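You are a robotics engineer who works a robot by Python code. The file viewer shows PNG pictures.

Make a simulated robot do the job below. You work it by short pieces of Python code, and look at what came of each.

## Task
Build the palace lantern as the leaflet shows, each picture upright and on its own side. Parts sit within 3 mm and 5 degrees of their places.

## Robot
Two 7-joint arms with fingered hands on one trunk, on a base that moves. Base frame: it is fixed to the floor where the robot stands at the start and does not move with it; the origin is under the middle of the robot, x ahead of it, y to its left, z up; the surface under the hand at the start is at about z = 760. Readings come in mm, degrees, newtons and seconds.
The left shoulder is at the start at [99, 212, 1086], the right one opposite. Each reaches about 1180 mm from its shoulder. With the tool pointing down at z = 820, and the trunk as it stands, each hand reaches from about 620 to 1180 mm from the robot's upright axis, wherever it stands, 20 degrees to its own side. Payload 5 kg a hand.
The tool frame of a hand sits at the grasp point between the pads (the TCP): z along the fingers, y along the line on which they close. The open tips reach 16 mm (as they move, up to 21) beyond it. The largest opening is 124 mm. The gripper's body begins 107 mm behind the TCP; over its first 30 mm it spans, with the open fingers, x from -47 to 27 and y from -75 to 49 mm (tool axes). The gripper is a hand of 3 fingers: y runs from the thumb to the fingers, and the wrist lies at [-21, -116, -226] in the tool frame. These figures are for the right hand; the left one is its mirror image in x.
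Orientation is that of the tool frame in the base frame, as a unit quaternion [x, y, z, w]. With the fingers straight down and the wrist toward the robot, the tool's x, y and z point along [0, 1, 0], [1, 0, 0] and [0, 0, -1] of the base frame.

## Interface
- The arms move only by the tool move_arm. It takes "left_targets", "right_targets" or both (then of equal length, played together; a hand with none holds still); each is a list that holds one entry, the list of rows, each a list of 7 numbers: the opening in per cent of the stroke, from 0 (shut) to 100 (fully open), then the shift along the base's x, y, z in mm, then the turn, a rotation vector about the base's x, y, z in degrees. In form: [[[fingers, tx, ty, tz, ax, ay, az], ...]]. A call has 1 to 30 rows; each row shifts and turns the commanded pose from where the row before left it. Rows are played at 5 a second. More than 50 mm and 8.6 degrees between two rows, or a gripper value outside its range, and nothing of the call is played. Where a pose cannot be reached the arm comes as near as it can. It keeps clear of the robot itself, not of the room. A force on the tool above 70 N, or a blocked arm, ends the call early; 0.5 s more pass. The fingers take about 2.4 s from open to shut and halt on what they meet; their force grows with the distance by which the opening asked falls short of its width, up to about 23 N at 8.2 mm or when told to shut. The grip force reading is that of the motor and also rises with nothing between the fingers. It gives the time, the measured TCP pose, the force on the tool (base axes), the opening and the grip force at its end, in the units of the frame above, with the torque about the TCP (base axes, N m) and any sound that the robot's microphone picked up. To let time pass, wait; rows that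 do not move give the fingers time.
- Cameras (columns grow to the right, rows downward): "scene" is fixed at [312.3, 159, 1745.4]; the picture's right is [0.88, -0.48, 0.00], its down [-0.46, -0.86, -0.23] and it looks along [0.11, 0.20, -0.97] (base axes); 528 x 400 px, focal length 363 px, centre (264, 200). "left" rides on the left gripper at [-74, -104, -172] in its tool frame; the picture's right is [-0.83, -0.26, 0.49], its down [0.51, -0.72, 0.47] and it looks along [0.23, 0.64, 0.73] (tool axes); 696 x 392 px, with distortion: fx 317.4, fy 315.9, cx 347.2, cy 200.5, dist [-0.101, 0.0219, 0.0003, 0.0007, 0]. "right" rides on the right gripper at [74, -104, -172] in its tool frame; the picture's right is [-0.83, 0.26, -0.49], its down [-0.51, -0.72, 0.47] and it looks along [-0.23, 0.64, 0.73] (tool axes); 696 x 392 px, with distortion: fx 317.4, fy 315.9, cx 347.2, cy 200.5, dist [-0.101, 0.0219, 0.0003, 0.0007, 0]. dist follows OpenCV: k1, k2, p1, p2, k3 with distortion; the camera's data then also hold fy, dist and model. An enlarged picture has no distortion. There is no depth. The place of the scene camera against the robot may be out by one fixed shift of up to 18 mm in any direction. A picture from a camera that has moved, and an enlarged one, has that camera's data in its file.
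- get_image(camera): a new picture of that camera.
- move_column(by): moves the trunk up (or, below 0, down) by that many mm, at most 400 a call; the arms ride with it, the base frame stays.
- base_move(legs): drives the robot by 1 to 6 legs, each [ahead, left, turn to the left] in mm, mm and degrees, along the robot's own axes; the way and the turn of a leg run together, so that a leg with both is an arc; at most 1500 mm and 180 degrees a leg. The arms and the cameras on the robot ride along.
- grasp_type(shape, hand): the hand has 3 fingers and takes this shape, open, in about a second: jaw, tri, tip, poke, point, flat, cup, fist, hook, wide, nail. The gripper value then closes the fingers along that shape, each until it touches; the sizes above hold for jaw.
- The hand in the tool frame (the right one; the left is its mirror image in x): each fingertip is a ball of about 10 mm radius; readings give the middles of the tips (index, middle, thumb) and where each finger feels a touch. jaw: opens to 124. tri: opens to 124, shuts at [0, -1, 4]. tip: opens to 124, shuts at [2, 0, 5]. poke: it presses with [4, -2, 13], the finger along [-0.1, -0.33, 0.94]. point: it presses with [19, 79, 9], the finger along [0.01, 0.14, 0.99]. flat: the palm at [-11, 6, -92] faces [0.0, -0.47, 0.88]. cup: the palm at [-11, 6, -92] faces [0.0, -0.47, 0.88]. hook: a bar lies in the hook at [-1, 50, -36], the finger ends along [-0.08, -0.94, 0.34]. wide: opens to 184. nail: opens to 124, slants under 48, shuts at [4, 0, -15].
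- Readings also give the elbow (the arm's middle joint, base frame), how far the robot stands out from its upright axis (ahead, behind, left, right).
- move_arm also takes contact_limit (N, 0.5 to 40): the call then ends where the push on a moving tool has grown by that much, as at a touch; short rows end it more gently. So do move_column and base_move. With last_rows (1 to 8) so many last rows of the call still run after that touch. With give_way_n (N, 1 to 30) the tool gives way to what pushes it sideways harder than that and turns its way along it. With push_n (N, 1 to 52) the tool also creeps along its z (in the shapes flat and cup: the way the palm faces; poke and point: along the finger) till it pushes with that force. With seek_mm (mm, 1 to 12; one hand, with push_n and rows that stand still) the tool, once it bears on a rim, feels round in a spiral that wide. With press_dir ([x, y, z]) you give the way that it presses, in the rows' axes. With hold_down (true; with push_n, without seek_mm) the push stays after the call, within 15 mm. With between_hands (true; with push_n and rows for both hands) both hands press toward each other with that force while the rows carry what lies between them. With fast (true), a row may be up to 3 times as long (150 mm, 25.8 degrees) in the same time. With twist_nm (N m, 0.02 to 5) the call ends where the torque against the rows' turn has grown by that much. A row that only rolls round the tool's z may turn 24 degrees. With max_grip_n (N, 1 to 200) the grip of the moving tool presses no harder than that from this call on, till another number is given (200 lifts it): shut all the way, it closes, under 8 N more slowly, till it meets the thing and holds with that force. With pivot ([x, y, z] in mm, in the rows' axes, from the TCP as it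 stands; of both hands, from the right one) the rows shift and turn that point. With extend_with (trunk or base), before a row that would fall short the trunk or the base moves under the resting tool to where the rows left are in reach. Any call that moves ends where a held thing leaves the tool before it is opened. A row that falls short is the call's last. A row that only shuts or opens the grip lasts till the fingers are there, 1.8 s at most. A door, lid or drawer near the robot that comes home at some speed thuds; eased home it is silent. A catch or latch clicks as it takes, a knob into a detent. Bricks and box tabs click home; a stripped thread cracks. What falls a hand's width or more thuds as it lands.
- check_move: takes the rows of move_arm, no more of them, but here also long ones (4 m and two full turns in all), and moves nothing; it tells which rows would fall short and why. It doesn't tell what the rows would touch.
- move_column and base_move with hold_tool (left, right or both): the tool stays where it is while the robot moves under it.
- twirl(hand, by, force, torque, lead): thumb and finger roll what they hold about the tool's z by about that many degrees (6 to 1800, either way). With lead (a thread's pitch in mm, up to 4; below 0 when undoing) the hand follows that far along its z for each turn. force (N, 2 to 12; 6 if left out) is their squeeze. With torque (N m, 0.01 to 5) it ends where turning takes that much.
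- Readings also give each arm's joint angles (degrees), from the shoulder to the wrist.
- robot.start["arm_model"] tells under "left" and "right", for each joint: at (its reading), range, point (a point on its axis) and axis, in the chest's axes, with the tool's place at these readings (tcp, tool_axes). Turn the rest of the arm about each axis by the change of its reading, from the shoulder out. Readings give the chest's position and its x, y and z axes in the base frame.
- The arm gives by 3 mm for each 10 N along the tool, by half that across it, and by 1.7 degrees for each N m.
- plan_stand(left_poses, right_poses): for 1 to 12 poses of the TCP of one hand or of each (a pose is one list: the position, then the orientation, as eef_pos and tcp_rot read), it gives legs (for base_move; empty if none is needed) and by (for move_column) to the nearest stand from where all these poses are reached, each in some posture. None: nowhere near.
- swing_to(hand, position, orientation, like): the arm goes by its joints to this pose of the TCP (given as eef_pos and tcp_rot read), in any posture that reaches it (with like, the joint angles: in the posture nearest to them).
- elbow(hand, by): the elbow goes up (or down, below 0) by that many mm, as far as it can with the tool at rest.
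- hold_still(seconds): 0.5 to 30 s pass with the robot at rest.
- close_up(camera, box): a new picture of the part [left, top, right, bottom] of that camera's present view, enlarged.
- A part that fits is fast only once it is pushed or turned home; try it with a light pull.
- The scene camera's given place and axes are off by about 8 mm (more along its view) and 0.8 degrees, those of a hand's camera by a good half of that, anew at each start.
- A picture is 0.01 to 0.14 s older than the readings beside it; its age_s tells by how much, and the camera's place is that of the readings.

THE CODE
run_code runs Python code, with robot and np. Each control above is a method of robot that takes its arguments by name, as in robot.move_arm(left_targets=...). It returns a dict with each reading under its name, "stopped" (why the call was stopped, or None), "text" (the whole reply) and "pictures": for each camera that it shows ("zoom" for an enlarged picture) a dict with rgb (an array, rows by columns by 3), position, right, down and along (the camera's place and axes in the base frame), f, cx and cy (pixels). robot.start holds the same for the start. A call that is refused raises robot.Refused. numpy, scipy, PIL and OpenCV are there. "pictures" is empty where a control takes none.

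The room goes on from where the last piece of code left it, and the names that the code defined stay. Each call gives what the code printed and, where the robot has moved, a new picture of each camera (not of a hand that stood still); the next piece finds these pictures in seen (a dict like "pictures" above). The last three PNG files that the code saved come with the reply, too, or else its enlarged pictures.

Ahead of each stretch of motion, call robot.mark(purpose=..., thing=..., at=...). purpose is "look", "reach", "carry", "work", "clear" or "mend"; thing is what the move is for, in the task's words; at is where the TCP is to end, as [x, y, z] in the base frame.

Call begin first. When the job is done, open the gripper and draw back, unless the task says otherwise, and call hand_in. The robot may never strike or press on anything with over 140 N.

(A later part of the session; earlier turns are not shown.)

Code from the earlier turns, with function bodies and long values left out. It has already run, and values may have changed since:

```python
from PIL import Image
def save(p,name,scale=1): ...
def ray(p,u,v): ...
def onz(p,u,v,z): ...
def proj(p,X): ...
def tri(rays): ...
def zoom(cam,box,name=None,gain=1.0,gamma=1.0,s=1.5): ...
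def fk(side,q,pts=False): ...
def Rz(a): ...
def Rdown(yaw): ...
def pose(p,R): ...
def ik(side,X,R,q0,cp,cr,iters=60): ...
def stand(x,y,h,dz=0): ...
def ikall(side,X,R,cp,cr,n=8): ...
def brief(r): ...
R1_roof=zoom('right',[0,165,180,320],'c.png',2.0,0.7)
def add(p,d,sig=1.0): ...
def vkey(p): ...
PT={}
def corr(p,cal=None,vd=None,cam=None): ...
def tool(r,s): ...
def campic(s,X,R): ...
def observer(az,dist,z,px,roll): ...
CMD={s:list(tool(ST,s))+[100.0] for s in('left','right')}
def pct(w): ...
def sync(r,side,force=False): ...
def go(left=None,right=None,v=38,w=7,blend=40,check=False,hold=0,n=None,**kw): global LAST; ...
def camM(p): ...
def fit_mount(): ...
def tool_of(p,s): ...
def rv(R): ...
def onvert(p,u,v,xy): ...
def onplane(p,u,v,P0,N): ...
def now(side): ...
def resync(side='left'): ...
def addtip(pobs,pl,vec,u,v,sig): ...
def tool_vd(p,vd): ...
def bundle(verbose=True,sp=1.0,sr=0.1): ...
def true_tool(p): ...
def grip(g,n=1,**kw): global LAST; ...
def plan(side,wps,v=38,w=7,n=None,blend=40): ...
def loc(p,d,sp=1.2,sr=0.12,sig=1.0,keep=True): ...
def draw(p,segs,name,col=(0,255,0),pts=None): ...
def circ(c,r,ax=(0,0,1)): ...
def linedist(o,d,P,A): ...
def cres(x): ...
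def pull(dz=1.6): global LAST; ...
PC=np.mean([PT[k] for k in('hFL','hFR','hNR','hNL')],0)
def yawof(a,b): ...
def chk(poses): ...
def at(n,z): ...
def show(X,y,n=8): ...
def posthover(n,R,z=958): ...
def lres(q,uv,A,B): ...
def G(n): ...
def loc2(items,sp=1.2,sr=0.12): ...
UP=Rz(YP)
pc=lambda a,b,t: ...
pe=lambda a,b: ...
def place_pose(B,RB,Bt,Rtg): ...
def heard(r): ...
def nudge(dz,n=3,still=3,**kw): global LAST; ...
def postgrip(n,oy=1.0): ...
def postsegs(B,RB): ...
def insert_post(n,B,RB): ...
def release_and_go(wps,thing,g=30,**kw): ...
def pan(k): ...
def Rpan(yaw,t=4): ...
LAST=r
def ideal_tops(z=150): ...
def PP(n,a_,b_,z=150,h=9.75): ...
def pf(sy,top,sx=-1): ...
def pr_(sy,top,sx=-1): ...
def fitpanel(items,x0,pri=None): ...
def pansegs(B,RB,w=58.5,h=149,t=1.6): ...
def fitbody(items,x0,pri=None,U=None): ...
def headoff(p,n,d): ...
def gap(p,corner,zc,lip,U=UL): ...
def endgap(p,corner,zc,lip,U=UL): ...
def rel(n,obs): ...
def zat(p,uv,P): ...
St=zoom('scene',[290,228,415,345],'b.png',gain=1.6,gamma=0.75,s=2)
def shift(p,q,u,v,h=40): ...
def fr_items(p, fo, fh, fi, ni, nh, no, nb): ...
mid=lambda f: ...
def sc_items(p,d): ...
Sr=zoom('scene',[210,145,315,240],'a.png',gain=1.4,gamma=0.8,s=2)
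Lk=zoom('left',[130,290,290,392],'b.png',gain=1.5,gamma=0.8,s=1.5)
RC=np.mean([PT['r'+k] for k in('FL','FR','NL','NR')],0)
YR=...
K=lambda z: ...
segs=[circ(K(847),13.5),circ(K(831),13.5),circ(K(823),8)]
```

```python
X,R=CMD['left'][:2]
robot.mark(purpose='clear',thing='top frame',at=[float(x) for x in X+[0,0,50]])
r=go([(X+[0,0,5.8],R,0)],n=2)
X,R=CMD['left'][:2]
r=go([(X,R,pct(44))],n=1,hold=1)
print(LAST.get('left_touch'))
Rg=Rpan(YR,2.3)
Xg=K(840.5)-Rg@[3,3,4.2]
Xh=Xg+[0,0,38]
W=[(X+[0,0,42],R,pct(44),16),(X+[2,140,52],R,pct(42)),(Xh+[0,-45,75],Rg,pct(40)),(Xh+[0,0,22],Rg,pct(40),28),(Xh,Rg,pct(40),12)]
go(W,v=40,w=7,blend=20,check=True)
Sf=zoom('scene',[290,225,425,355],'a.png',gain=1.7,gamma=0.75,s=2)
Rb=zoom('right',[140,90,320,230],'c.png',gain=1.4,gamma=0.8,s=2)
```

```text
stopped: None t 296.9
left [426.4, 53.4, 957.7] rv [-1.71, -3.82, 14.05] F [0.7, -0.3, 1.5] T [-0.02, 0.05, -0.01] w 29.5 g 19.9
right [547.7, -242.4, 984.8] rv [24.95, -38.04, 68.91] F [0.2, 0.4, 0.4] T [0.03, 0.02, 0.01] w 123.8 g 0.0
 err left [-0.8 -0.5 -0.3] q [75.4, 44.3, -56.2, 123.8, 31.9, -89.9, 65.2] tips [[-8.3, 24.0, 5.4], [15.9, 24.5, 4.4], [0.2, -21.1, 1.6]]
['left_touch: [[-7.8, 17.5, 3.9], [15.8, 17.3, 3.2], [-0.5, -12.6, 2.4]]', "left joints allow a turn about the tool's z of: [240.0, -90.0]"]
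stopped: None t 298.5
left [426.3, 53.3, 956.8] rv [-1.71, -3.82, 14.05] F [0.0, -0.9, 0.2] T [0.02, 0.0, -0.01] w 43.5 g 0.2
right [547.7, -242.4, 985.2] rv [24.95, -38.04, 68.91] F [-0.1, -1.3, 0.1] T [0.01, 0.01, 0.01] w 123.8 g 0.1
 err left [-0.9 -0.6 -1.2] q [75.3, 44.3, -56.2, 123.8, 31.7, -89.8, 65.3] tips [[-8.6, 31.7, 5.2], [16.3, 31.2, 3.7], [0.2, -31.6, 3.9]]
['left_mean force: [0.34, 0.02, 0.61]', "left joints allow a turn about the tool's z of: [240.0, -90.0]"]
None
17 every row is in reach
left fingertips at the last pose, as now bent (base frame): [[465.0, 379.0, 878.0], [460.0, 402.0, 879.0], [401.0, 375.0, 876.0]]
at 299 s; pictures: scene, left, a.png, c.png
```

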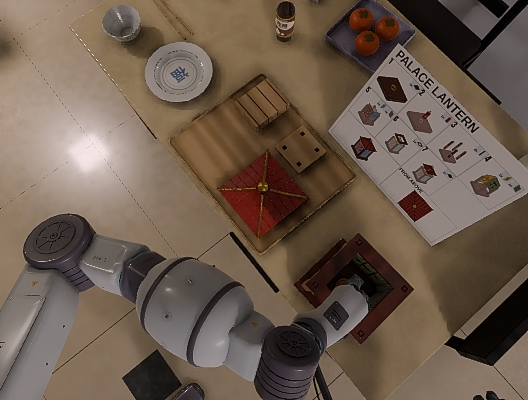

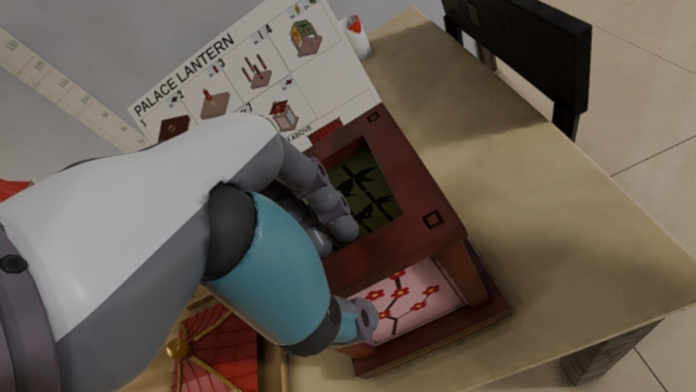

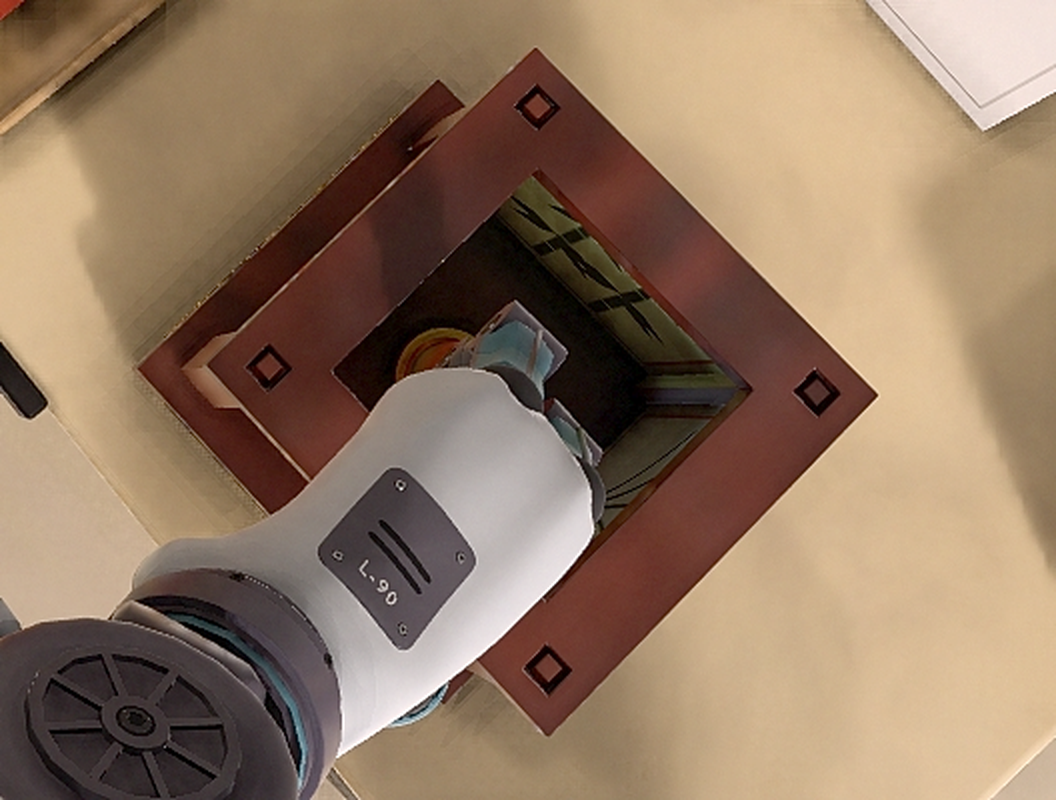

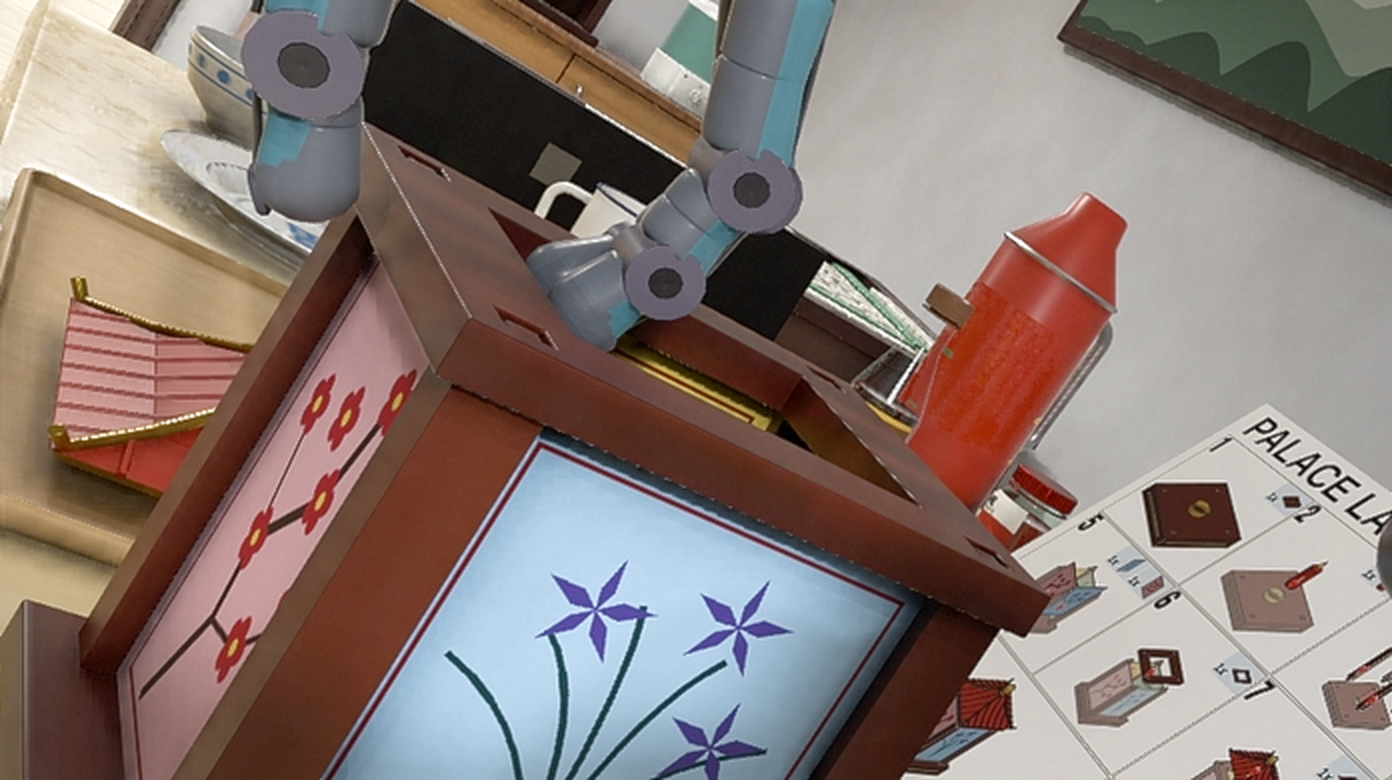

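```python
robot.mark(purpose='reach',thing='roof',at=[float(x) for x in Xg])
r=go(W,v=40,w=7,blend=20,hold=1)
La=zoom('left',[270,180,560,392],'b.png',gain=1.3,gamma=0.8,s=2)
Sf=zoom('scene',[290,225,425,355],'a.png',gain=1.7,gamma=0.75,s=2)
Rb=zoom('right',[140,90,320,230],'c.png',gain=1.4,gamma=0.8,s=2)
```

```text
stopped: None t 302.2
left [432.4, 382.5, 881.6] rv [0.49, -1.95, 10.96] F [0.2, 0.0, 0.0] T [0.01, 0.01, -0.02] w 42.0 g 0.1
right [547.8, -242.2, 985.0] rv [24.95, -38.04, 68.91] F [0.4, 0.2, -0.7] T [0.04, 0.0, -0.01] w 123.8 g 0.0
 err left [ 0.1  2.8 -1. ] q [66.4, 67.1, -49.0, 101.8, 51.1, -55.1, 34.7] tips [[-7.4, 29.8, 4.9], [16.0, 29.6, 3.8], [0.3, -30.4, 4.1]]
["left joints allow a turn about the tool's z of: [190.0, -140.0]"]
at 302 s; pictures: scene, left, b.png, a.png, c.png
```

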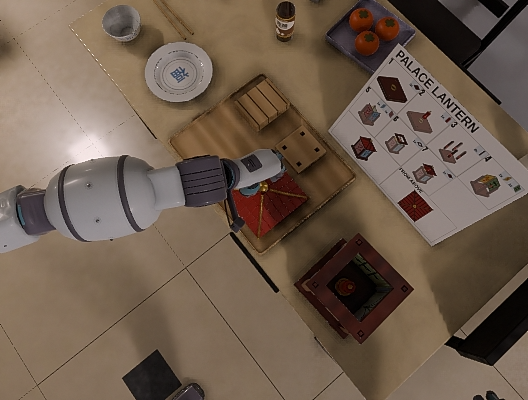

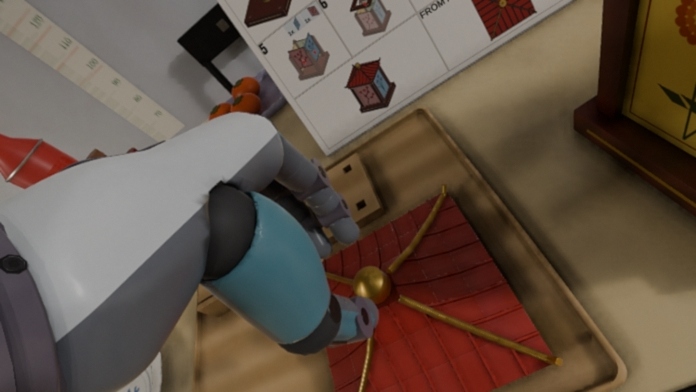

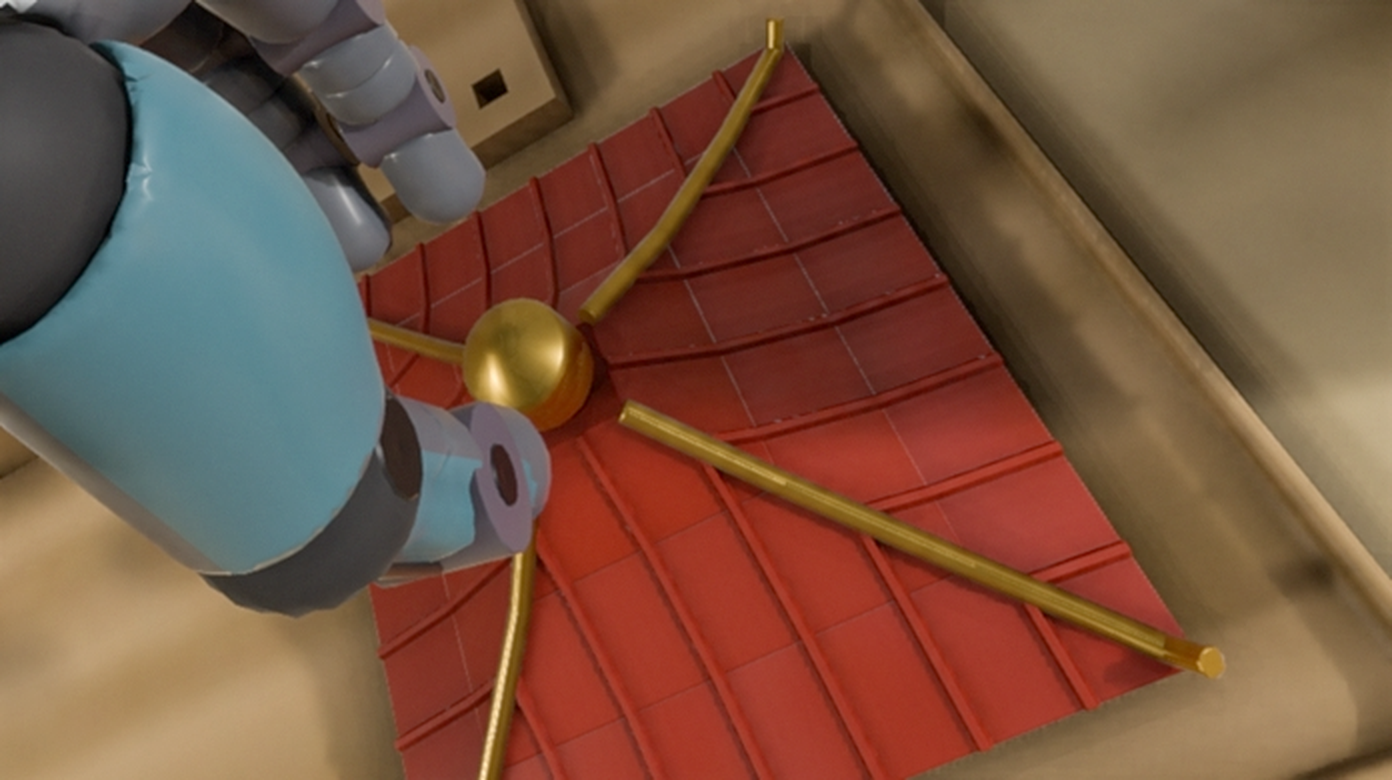

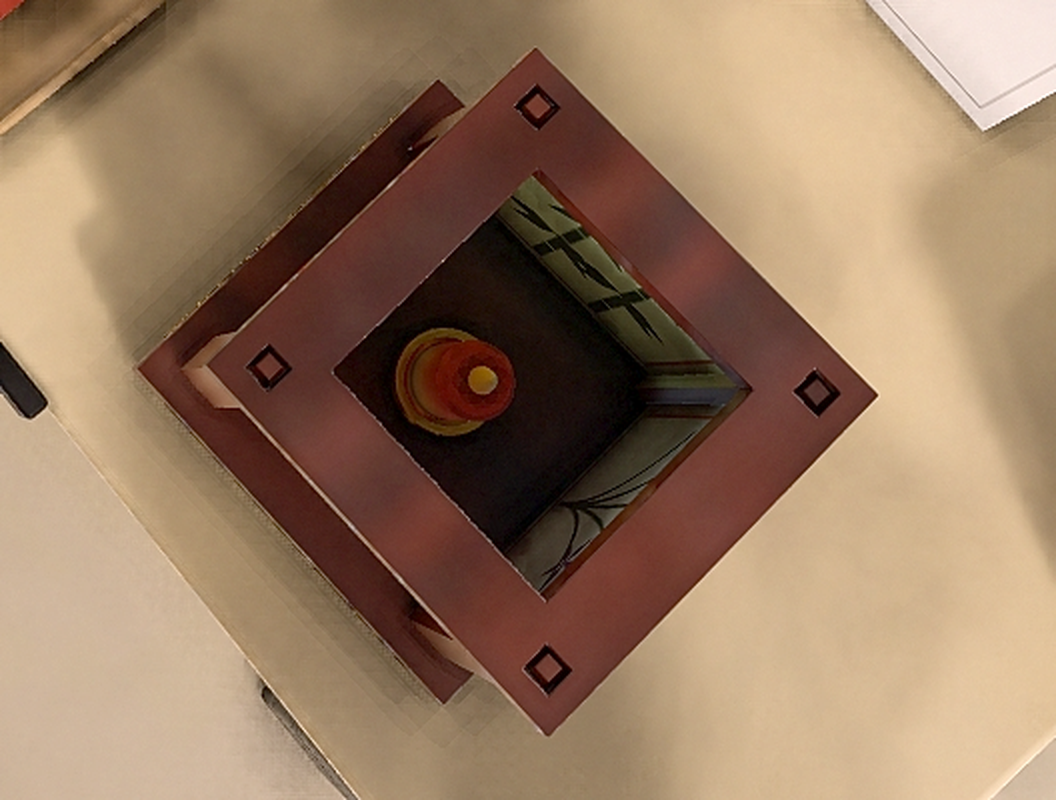

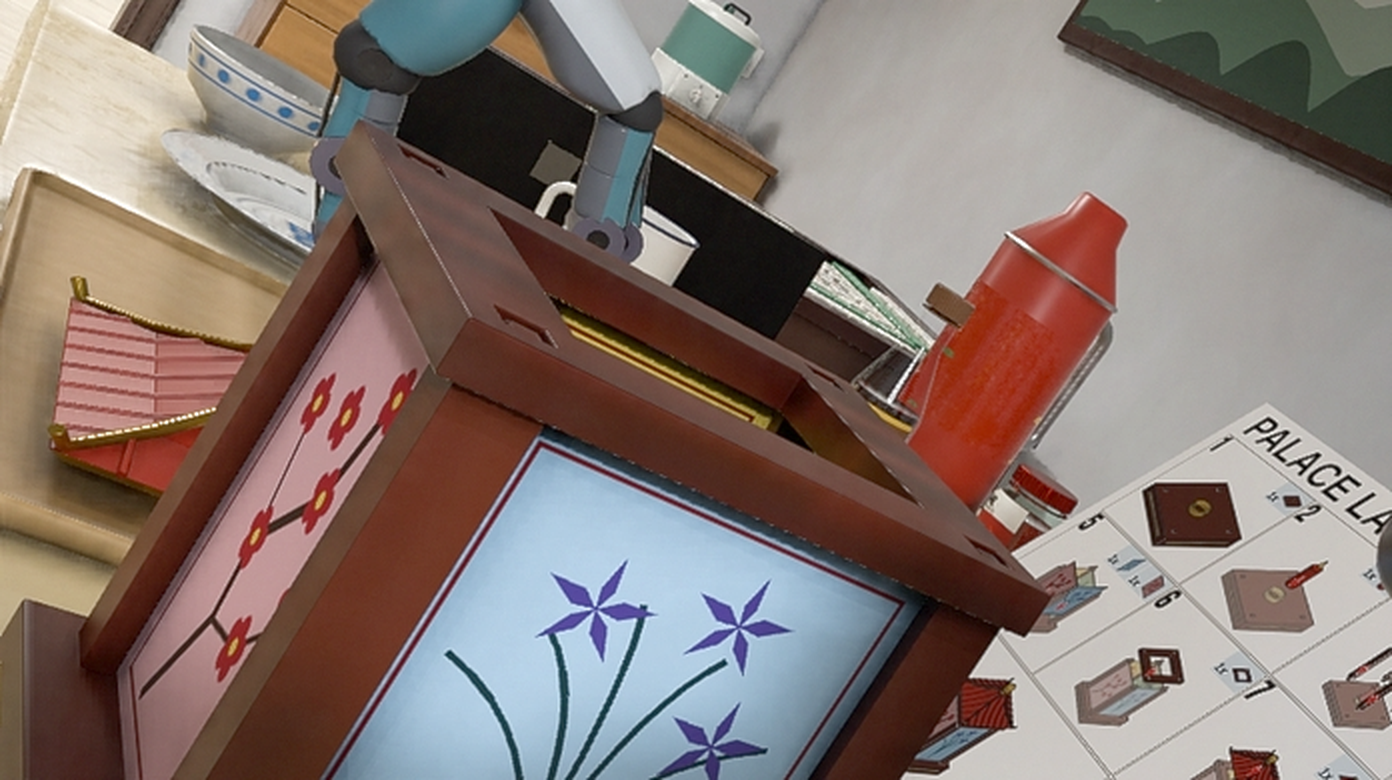

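```python
it=sc_items(Sf,dict(oFL=(534,47),oFR=(879,395),oNR=(549,737),hFL=(537,107),hFR=(817,392),hNR=(548,669),hNL=(268,367),iFL=(538,170),iFR=(753,389),iNL=(332,370),iNR=(545,602)))
loc2([(St,at('h'+n,954.6),uv) for n,uv in dict(FL=(572,96),FR=(880,412),NR=(581,722),NL=(273,386)).items()],sp=2,sr=0.1)
loc2([(Rb,P,uv) for P,uv in [(PP('NR',-1,-1,0),(165,790)),][:0]]+[(Rb,PP('NL',-1,1,0),(79,634))]) if False else None
it2=sc_items(Rb,dict(oNR=(471,318),bNR=(436,373),oFR=(1051,596),bFR=(1025,635),iFL=(799,375),oNL=(363,121)))
BF,RF,_=fitbody(it,np.r_[PC[0],PC[1],954.6,0,0,0],pri=np.array([5,5,0.1,0.1,0.1,2]))
print(UP.T@(BF-PC))
loc2([(La,'rFR',(774,22)),(La,'rNR',(1212,661))])
Xt,Rt=true_tool(La); print(Xt,CMD['left'][0])
draw(La,[circ(K(847),13),circ(K(833),13)],'b.png')
print(Rt.T@(K(847)-Xt))
```

```text
loc scene [-0.15, -0.14, -0.38, -0.03, -0.01, -0.02] res [-1.0, 0.6, 1.1, 1.4, 0.5, -1.7, -0.7, -0.4]
fit [494.95, 69.83, 954.6, -0.02, 0.01, 0.1] 
 sd [0.12, 0.11, 0.1, 0.1, 0.1, 0.07] 
 res [1.5, -0.2, 0.6, -0.2, -0.5, 0.7, -0.3, 0.5, -0.9, -0.0, -0.8, -0.4, 0.5, 1.0, -0.2, -1.0, -0.3, 0.2, -0.5, 0.8, 1.0, -1.5]
[ -0.2  -0.7 162.3]
loc left [-0.14, -0.1, 0.74, -0.0, -0.02, -0.0] res [-0.1, -0.3, 0.0, 0.1]
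[433.8 383.2 882.2] [432.3 379.7 882.6]
[-0.3 -0.4 35.2]
at 302 s; pictures: b.png
```

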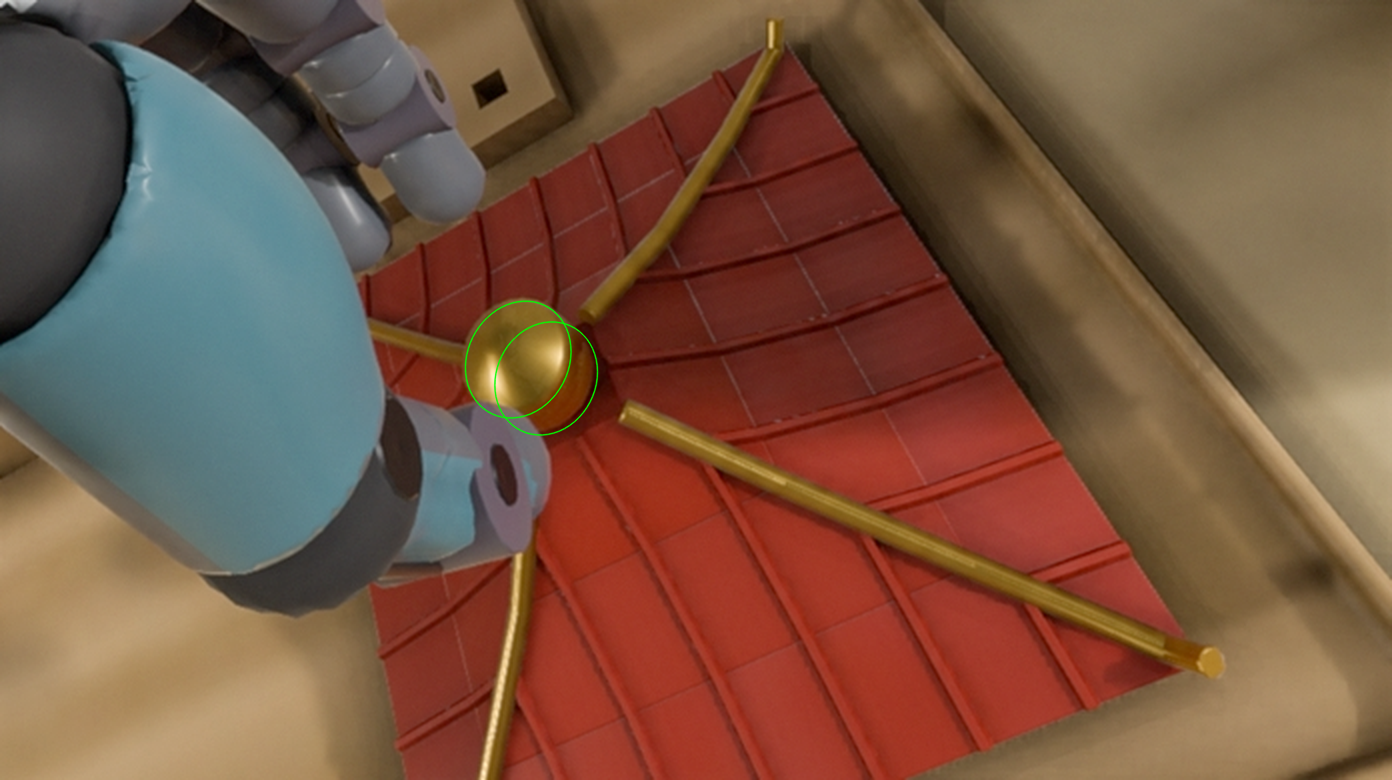

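```python
X,R=CMD['left'][:2]
Xg2=X+(K(841)-Rg@[3,3,4.2]-Xt)
print(Xg2)
r=go([(Xg2+[0,0,18],Rg,pct(40),9),(Xg2,Rg,pct(40),6)],v=8,blend=3,contact_limit=4)
La=zoom('left',[300,200,440,340],'b.png',gain=1.3,gamma=0.8)
Lw=zoom('left',[270,150,620,392],'a.png',gain=1.3,gamma=0.8,s=2)
```

```text
[430.7 376.2 845.5]
stopped: None t 304.4
left [431.0, 377.2, 844.1] rv [0.49, -1.95, 10.96] F [-0.7, 0.4, 0.3] T [0.0, 0.0, 0.0] w 42.0 g 0.1
right [547.6, -242.4, 985.1] rv [24.95, -38.04, 68.91] F [0.4, 0.1, -0.2] T [-0.07, -0.01, 0.03] w 123.8 g 0.2
 err left [ 0.3  1.  -1.4] q [63.7, 65.8, -49.5, 100.8, 48.2, -52.6, 36.1] tips [[-7.4, 29.8, 4.9], [16.0, 29.6, 3.8], [0.3, -30.4, 4.1]]
["left joints allow a turn about the tool's z of: [190.0, -140.0]"]
at 304 s; pictures: scene, left, b.png, a.png
```

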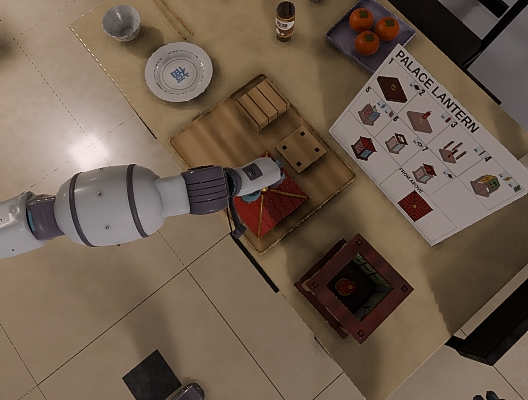

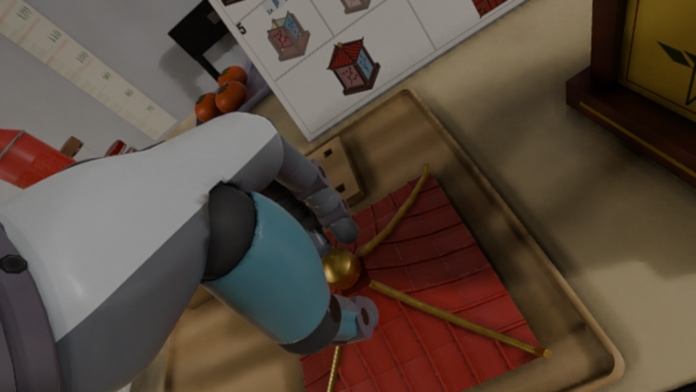

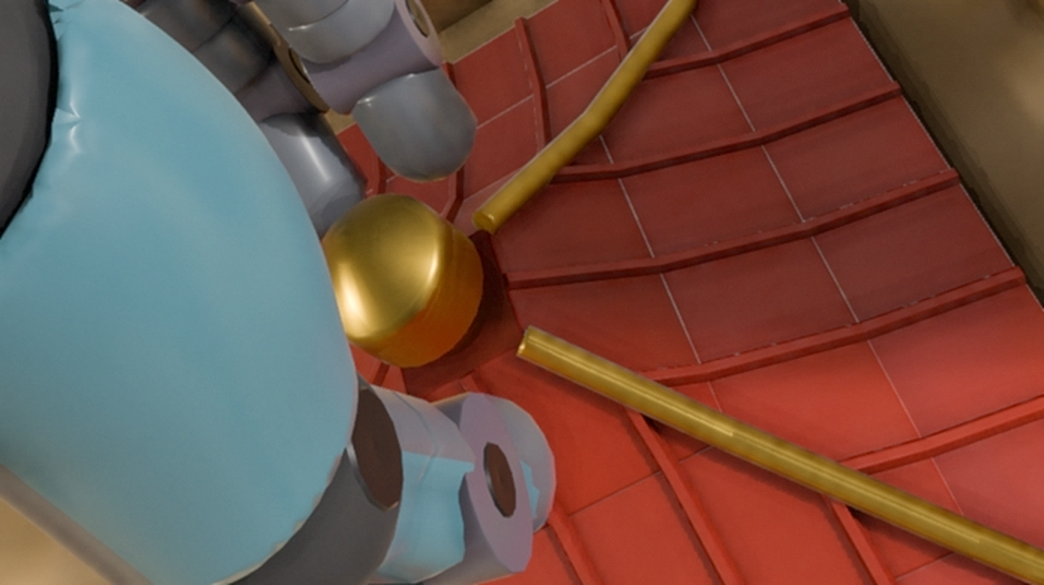

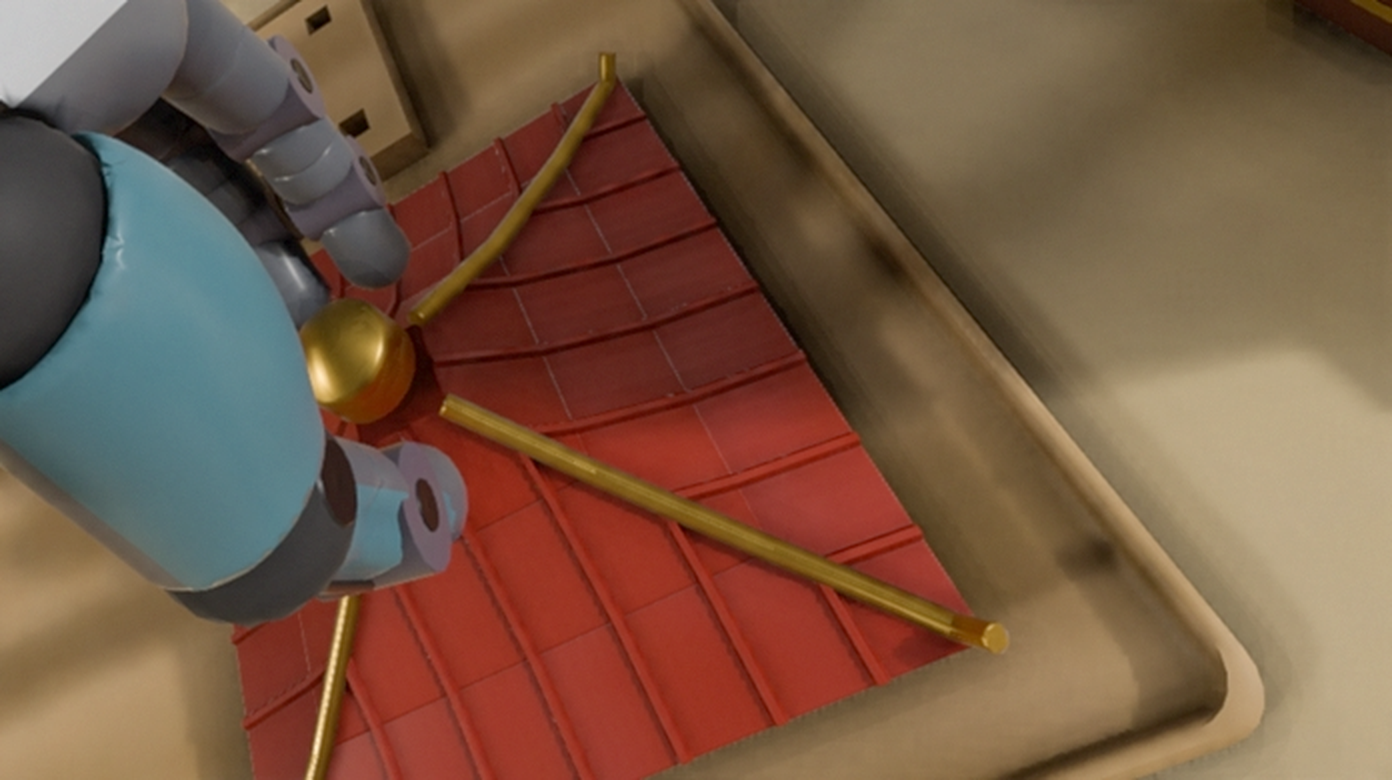

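```python
loc2([(Lw,'rFR',(607,57)),(Lw,'rNR',(994,637))])
Xt,Rt=true_tool(Lw); d=Rt.T@(K(841)-Xt); print(Xt,d)
if abs(d[0]-3)<2 and abs(d[1]-3)<2 and abs(d[2]-4.2)<2:
    r=grip(0,n=4,max_grip_n=18)
La=zoom('left',[300,200,440,340],'b.png',gain=1.3,gamma=0.8)
Lw=zoom('left',[270,150,620,392],'a.png',gain=1.3,gamma=0.8,s=2)
```

```text
loc left [-0.12, -1.12, 1.25, -0.03, -0.04, -0.02] res [-0.2, -0.4, 0.1, 0.1]
[431.6 377.4 845.5] [5.1 4.1 4.7]
at 304 s; pictures: b.png, a.png
```

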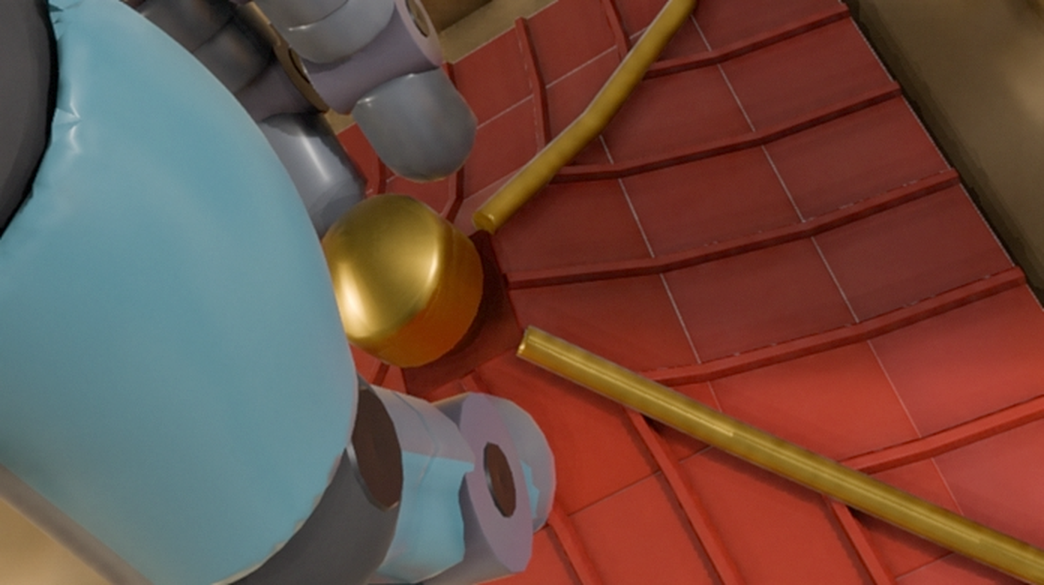

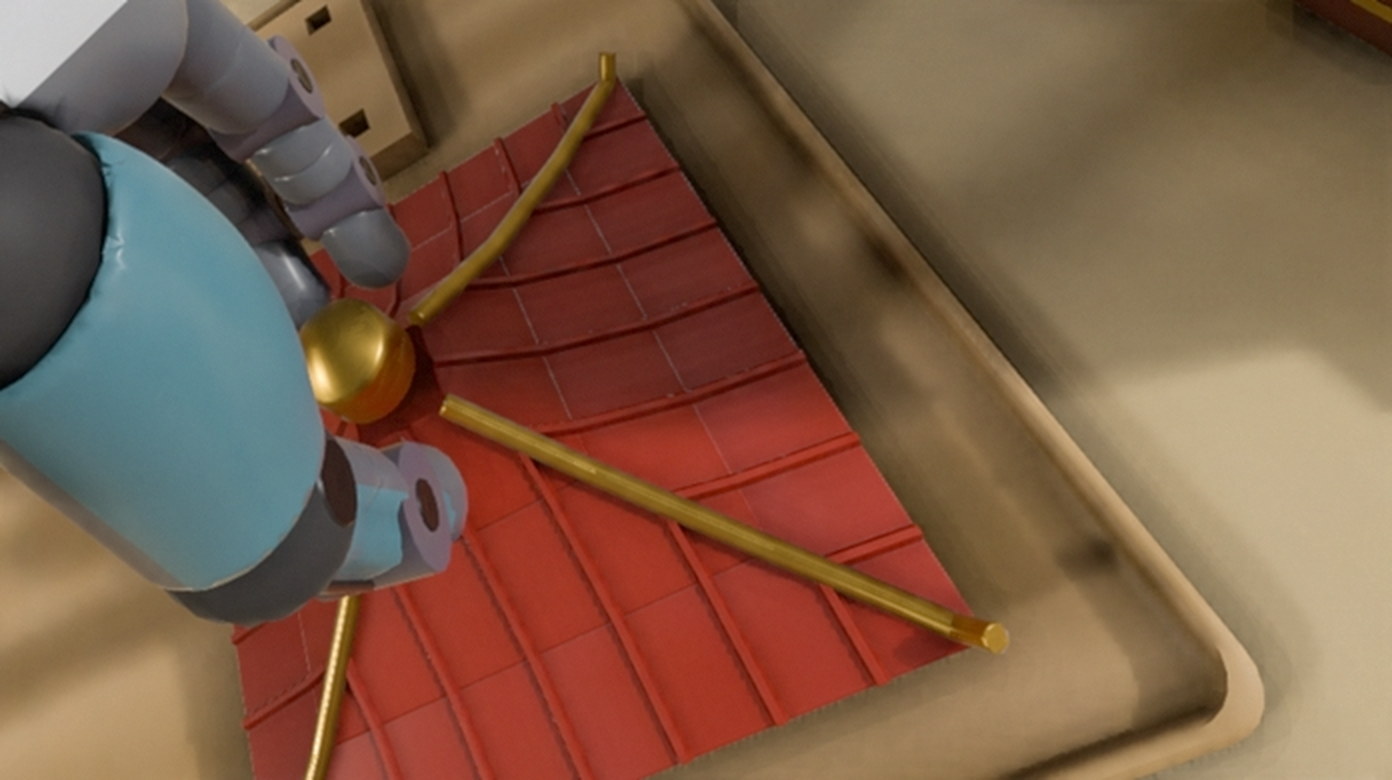

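```python
X,R=CMD['left'][:2]
r=go([(X+Rt@(d-[3,3,4.2]),R,pct(35))],n=2)
r=grip(0,n=4,max_grip_n=18)
La=zoom('left',[300,200,440,340],'b.png',gain=1.3,gamma=0.8)
Lw=zoom('left',[270,150,620,392],'a.png',gain=1.3,gamma=0.8,s=2)
```

```text
stopped: None t 305.3
left [431.1, 379.0, 842.4] rv [0.49, -1.95, 10.96] F [1.0, 0.1, 0.8] T [-0.05, 0.01, -0.01] w 35.7 g 0.1
right [547.7, -242.4, 985.0] rv [24.95, -38.04, 68.91] F [-0.5, 0.3, 0.2] T [-0.01, 0.02, -0.02] w 123.8 g 0.1
 err left [-0.3  0.5 -2.7] q [63.6, 65.8, -49.5, 100.5, 48.3, -52.4, 35.8] tips [[-8.0, 25.8, 4.8], [15.9, 28.0, 4.0], [-0.6, -25.8, 3.1]]
["left joints allow a turn about the tool's z of: [190.0, -140.0]"]
stopped: None t 307.4
left [431.6, 378.9, 842.2] rv [0.49, -1.95, 10.96] F [0.1, -0.9, -0.2] T [0.02, -0.02, 0.0] w 17.2 g 12.6
right [547.8, -242.3, 985.1] rv [24.95, -38.04, 68.91] F [0.4, -0.1, 0.8] T [0.01, 0.02, -0.01] w 123.8 g 0.1
['left_fingertips: [[-9.1, 18.2, 4.9], [16.0, 17.7, 4.9], [-0.1, -18.6, 2.7]]', 'left_touch: [[-4.0, 12.3, 4.2], [10.0, 12.7, 5.1], [0.5, -11.6, 3.3]]', 'right_fingertips: [[8.5, 71.4, 4.3], [-15.8, 72.4, 5.2], [-0.2, -71.9, 1.8]]']
at 307 s; pictures: scene, left, b.png, a.png
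```

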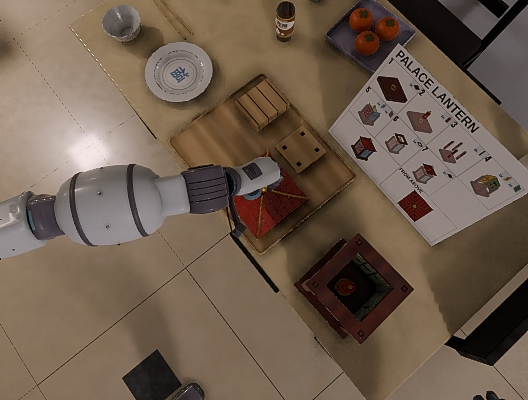

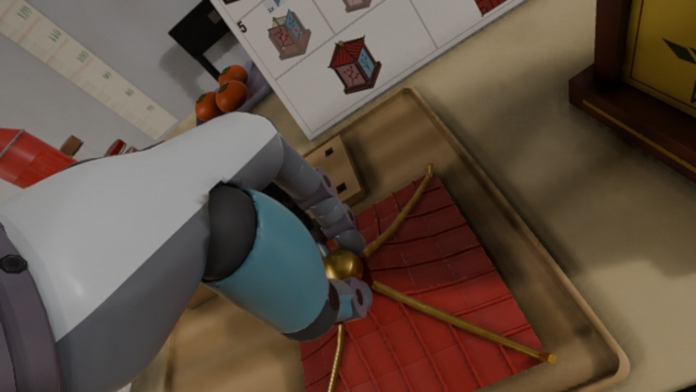

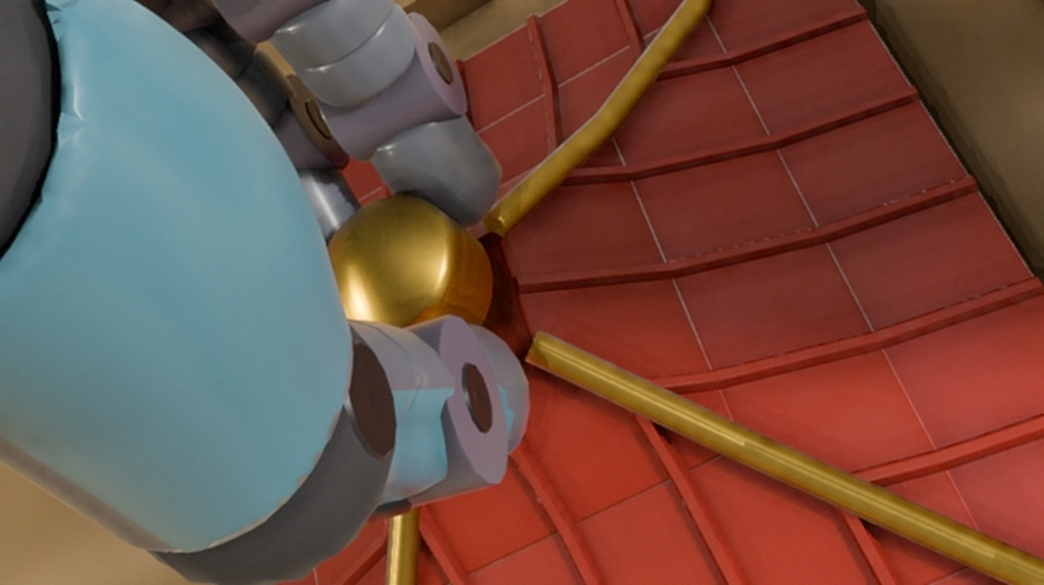

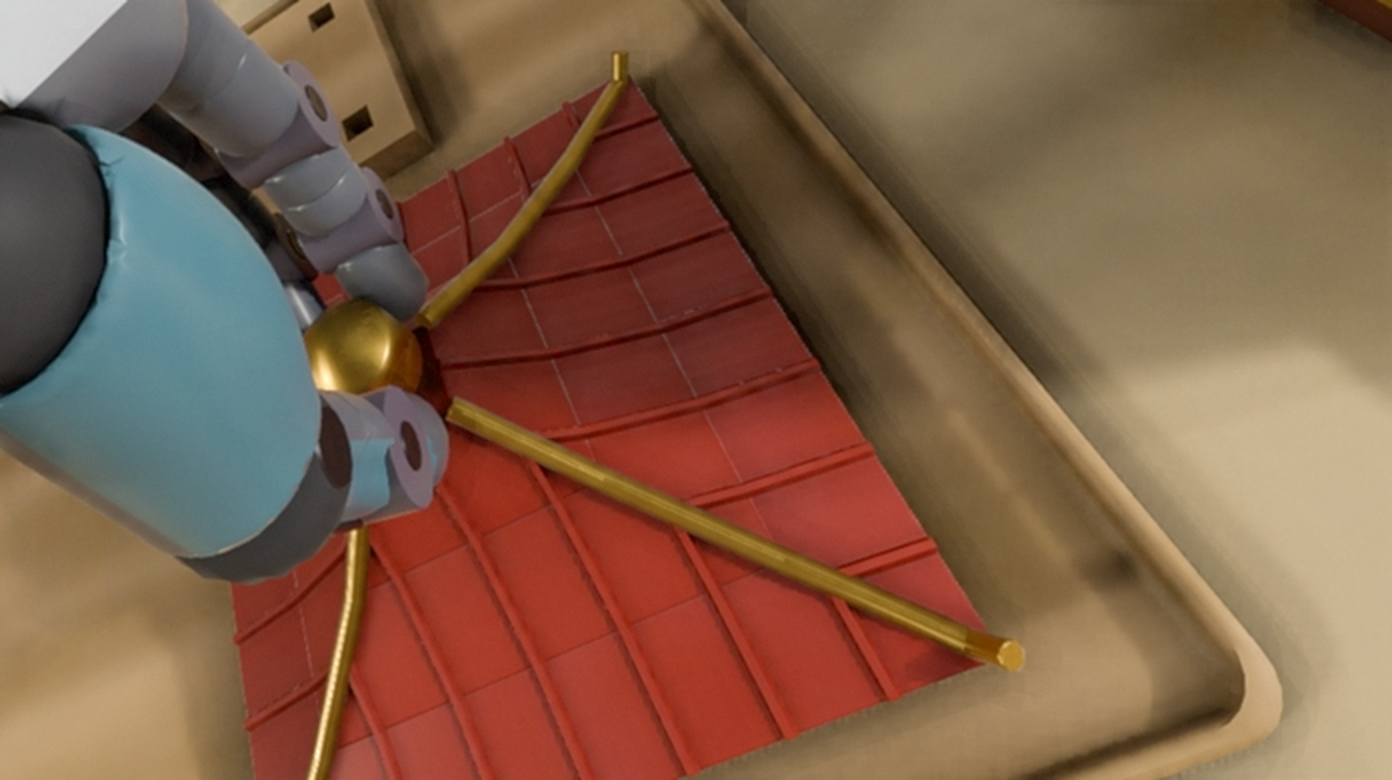

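```python
X,R=CMD['left'][:2]
Lw0=Lw
robot.mark(purpose='carry',thing='roof',at=[float(PC[0]),float(PC[1]),1025.0])
r=go([(X+[0,0,35],R,0)],v=8,hold=3)
Lw=zoom('left',[270,150,620,392],'a.png',gain=1.3,gamma=0.8,s=2)
print(shift(Lw0,Lw,620,75,25),shift(Lw0,Lw,960,635,25))
Rb=zoom('right',[110,110,200,190],'c.png',gain=1.3,gamma=0.8)
```

```text
stopped: None t 309.5
left [431.2, 377.7, 879.0] rv [0.49, -1.95, 10.96] F [0.1, 0.4, -2.7] T [-0.01, 0.0, -0.02] w 16.9 g 18.4
right [547.8, -242.2, 984.9] rv [24.95, -38.04, 68.91] F [-0.2, 0.6, 0.2] T [0.01, 0.0, 0.01] w 123.8 g 0.1
 err left [-0.2 -0.8 -1.1] q [65.4, 66.8, -48.2, 102.2, 50.5, -55.3, 35.1] tips [[-9.1, 18.2, 4.9], [16.0, 17.7, 4.9], [0.1, -17.7, 3.1]]
['left_mean force: [0.36, 0.05, -2.84]', 'left_touch: [[-5.8, 12.4, 5.4], [10.0, 12.1, 4.5], [0.5, -10.7, 3.7]]', "left joints allow a turn about the tool's z of: [190.0, -140.0]"]
(3, 1, 0.8) (2, 1, 0.96)
at 310 s; pictures: scene, left, a.png, c.png
```

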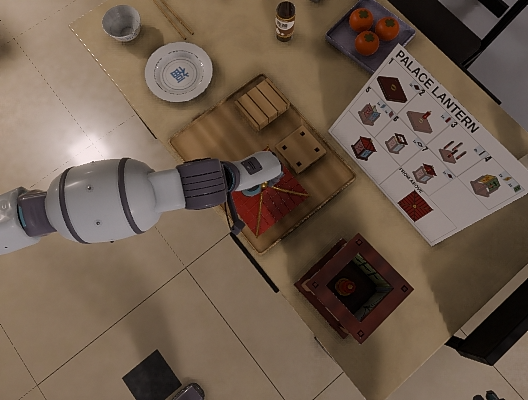

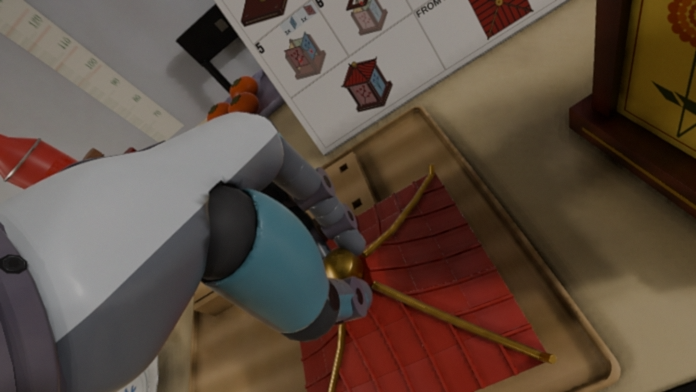

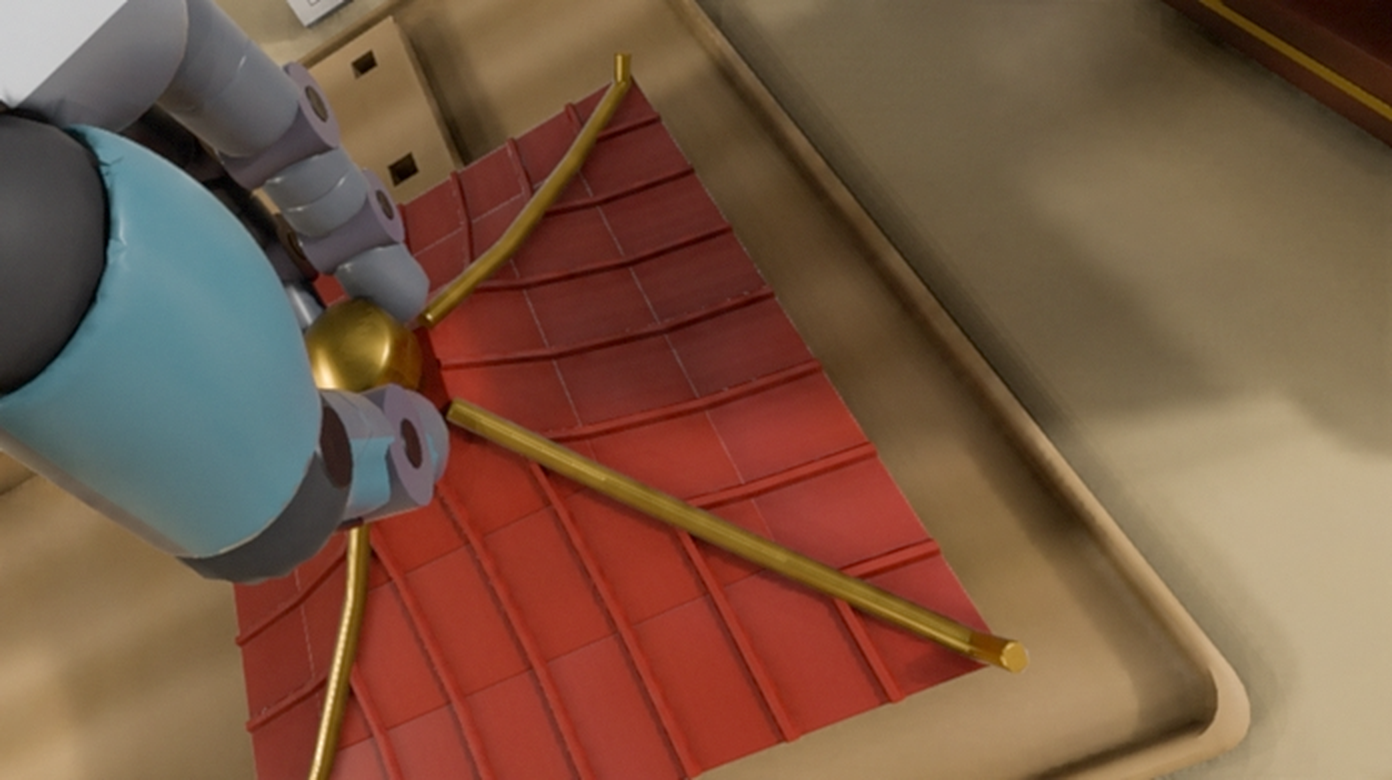

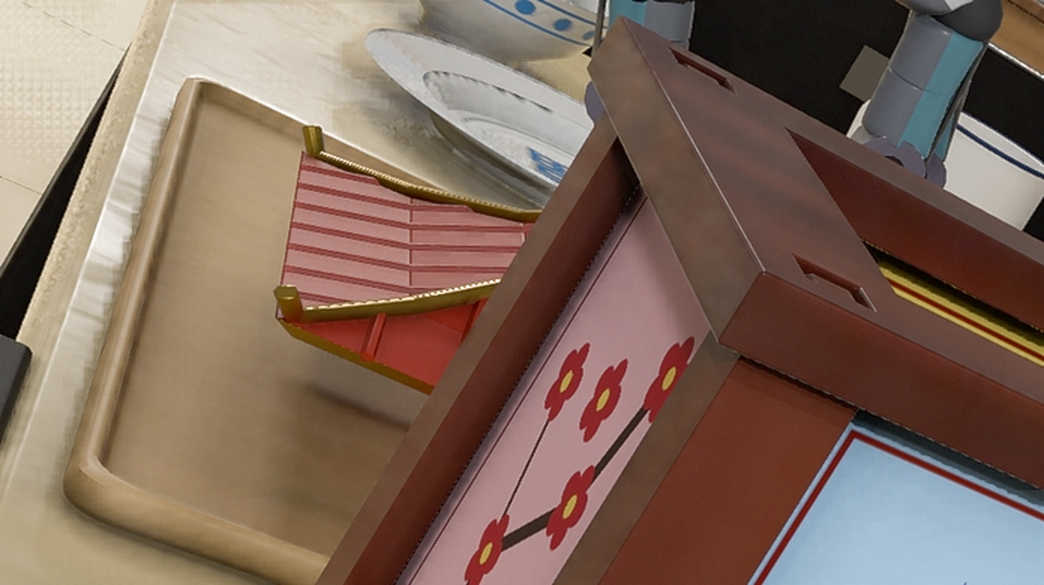

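```python
X,R=CMD['left'][:2]
UR=Rz(YR)
Br=np.array([RC[0],RC[1],767.5+35])
Xp,Rp=place_pose(Br,UR,[BF[0],BF[1],954.6+14],UP)
Xp=Xp+[0.8,1.5,0]
print(Xp,rv(Rp))
W=[(np.array([433,372,985.]),R,0),(np.array([442,325,1062.]),Rz(1)@R,0),(Xp+[-8,50,22],Rp,0),(Xp+[0,0,13],Rp,0,20),(Xp,Rp,0,7)]
go(W,v=32,w=6,blend=22,check=True)
r=go(W,v=32,w=6,blend=22,hold=2)
Sf=zoom('scene',[285,215,440,365],'a.png',gain=1.6,gamma=0.75,s=2)
Lw=zoom('left',[270,150,620,392],'b.png',gain=1.3,gamma=0.8,s=2)
Rb=zoom('right',[140,70,330,230],'c.png',gain=1.4,gamma=0.8,s=2)
```

```text
[ 492.6   66.4 1046.2] [0.28, -2.29, 13.99]
20 every row is in reach
left fingertips at the last pose, as now bent (base frame): [[512.0, 63.0, 1040.0], [505.0, 87.0, 1040.0], [475.0, 63.0, 1041.0]]
stopped: None t 314.0
left [492.5, 66.6, 1043.4] rv [0.49, -2.11, 14.22] F [-1.0, 0.5, -2.3] T [-0.01, -0.01, -0.02] w 16.9 g 18.2
right [547.9, -242.3, 984.9] rv [24.95, -38.04, 68.91] F [-0.6, 0.4, 0.8] T [0.02, 0.02, 0.0] w 123.8 g 0.1
 err left [-0.1  0.2 -2.8] q [86.8, 39.3, -55.1, 114.1, 39.8, -94.8, 58.9] tips [[-9.1, 18.2, 4.9], [16.0, 17.7, 4.9], [-1.0, -17.2, 3.0]]
['left_mean force: [-0.12, 0.31, -2.87]', 'left_touch: [[-4.5, 12.7, 4.7], [11.2, 11.7, 4.0], [0.6, -11.0, 3.8]]', "left joints allow a turn about the tool's z of: [230.0, -110.0]"]
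at 314 s; pictures: scene, left, a.png, b.png, c.png
```

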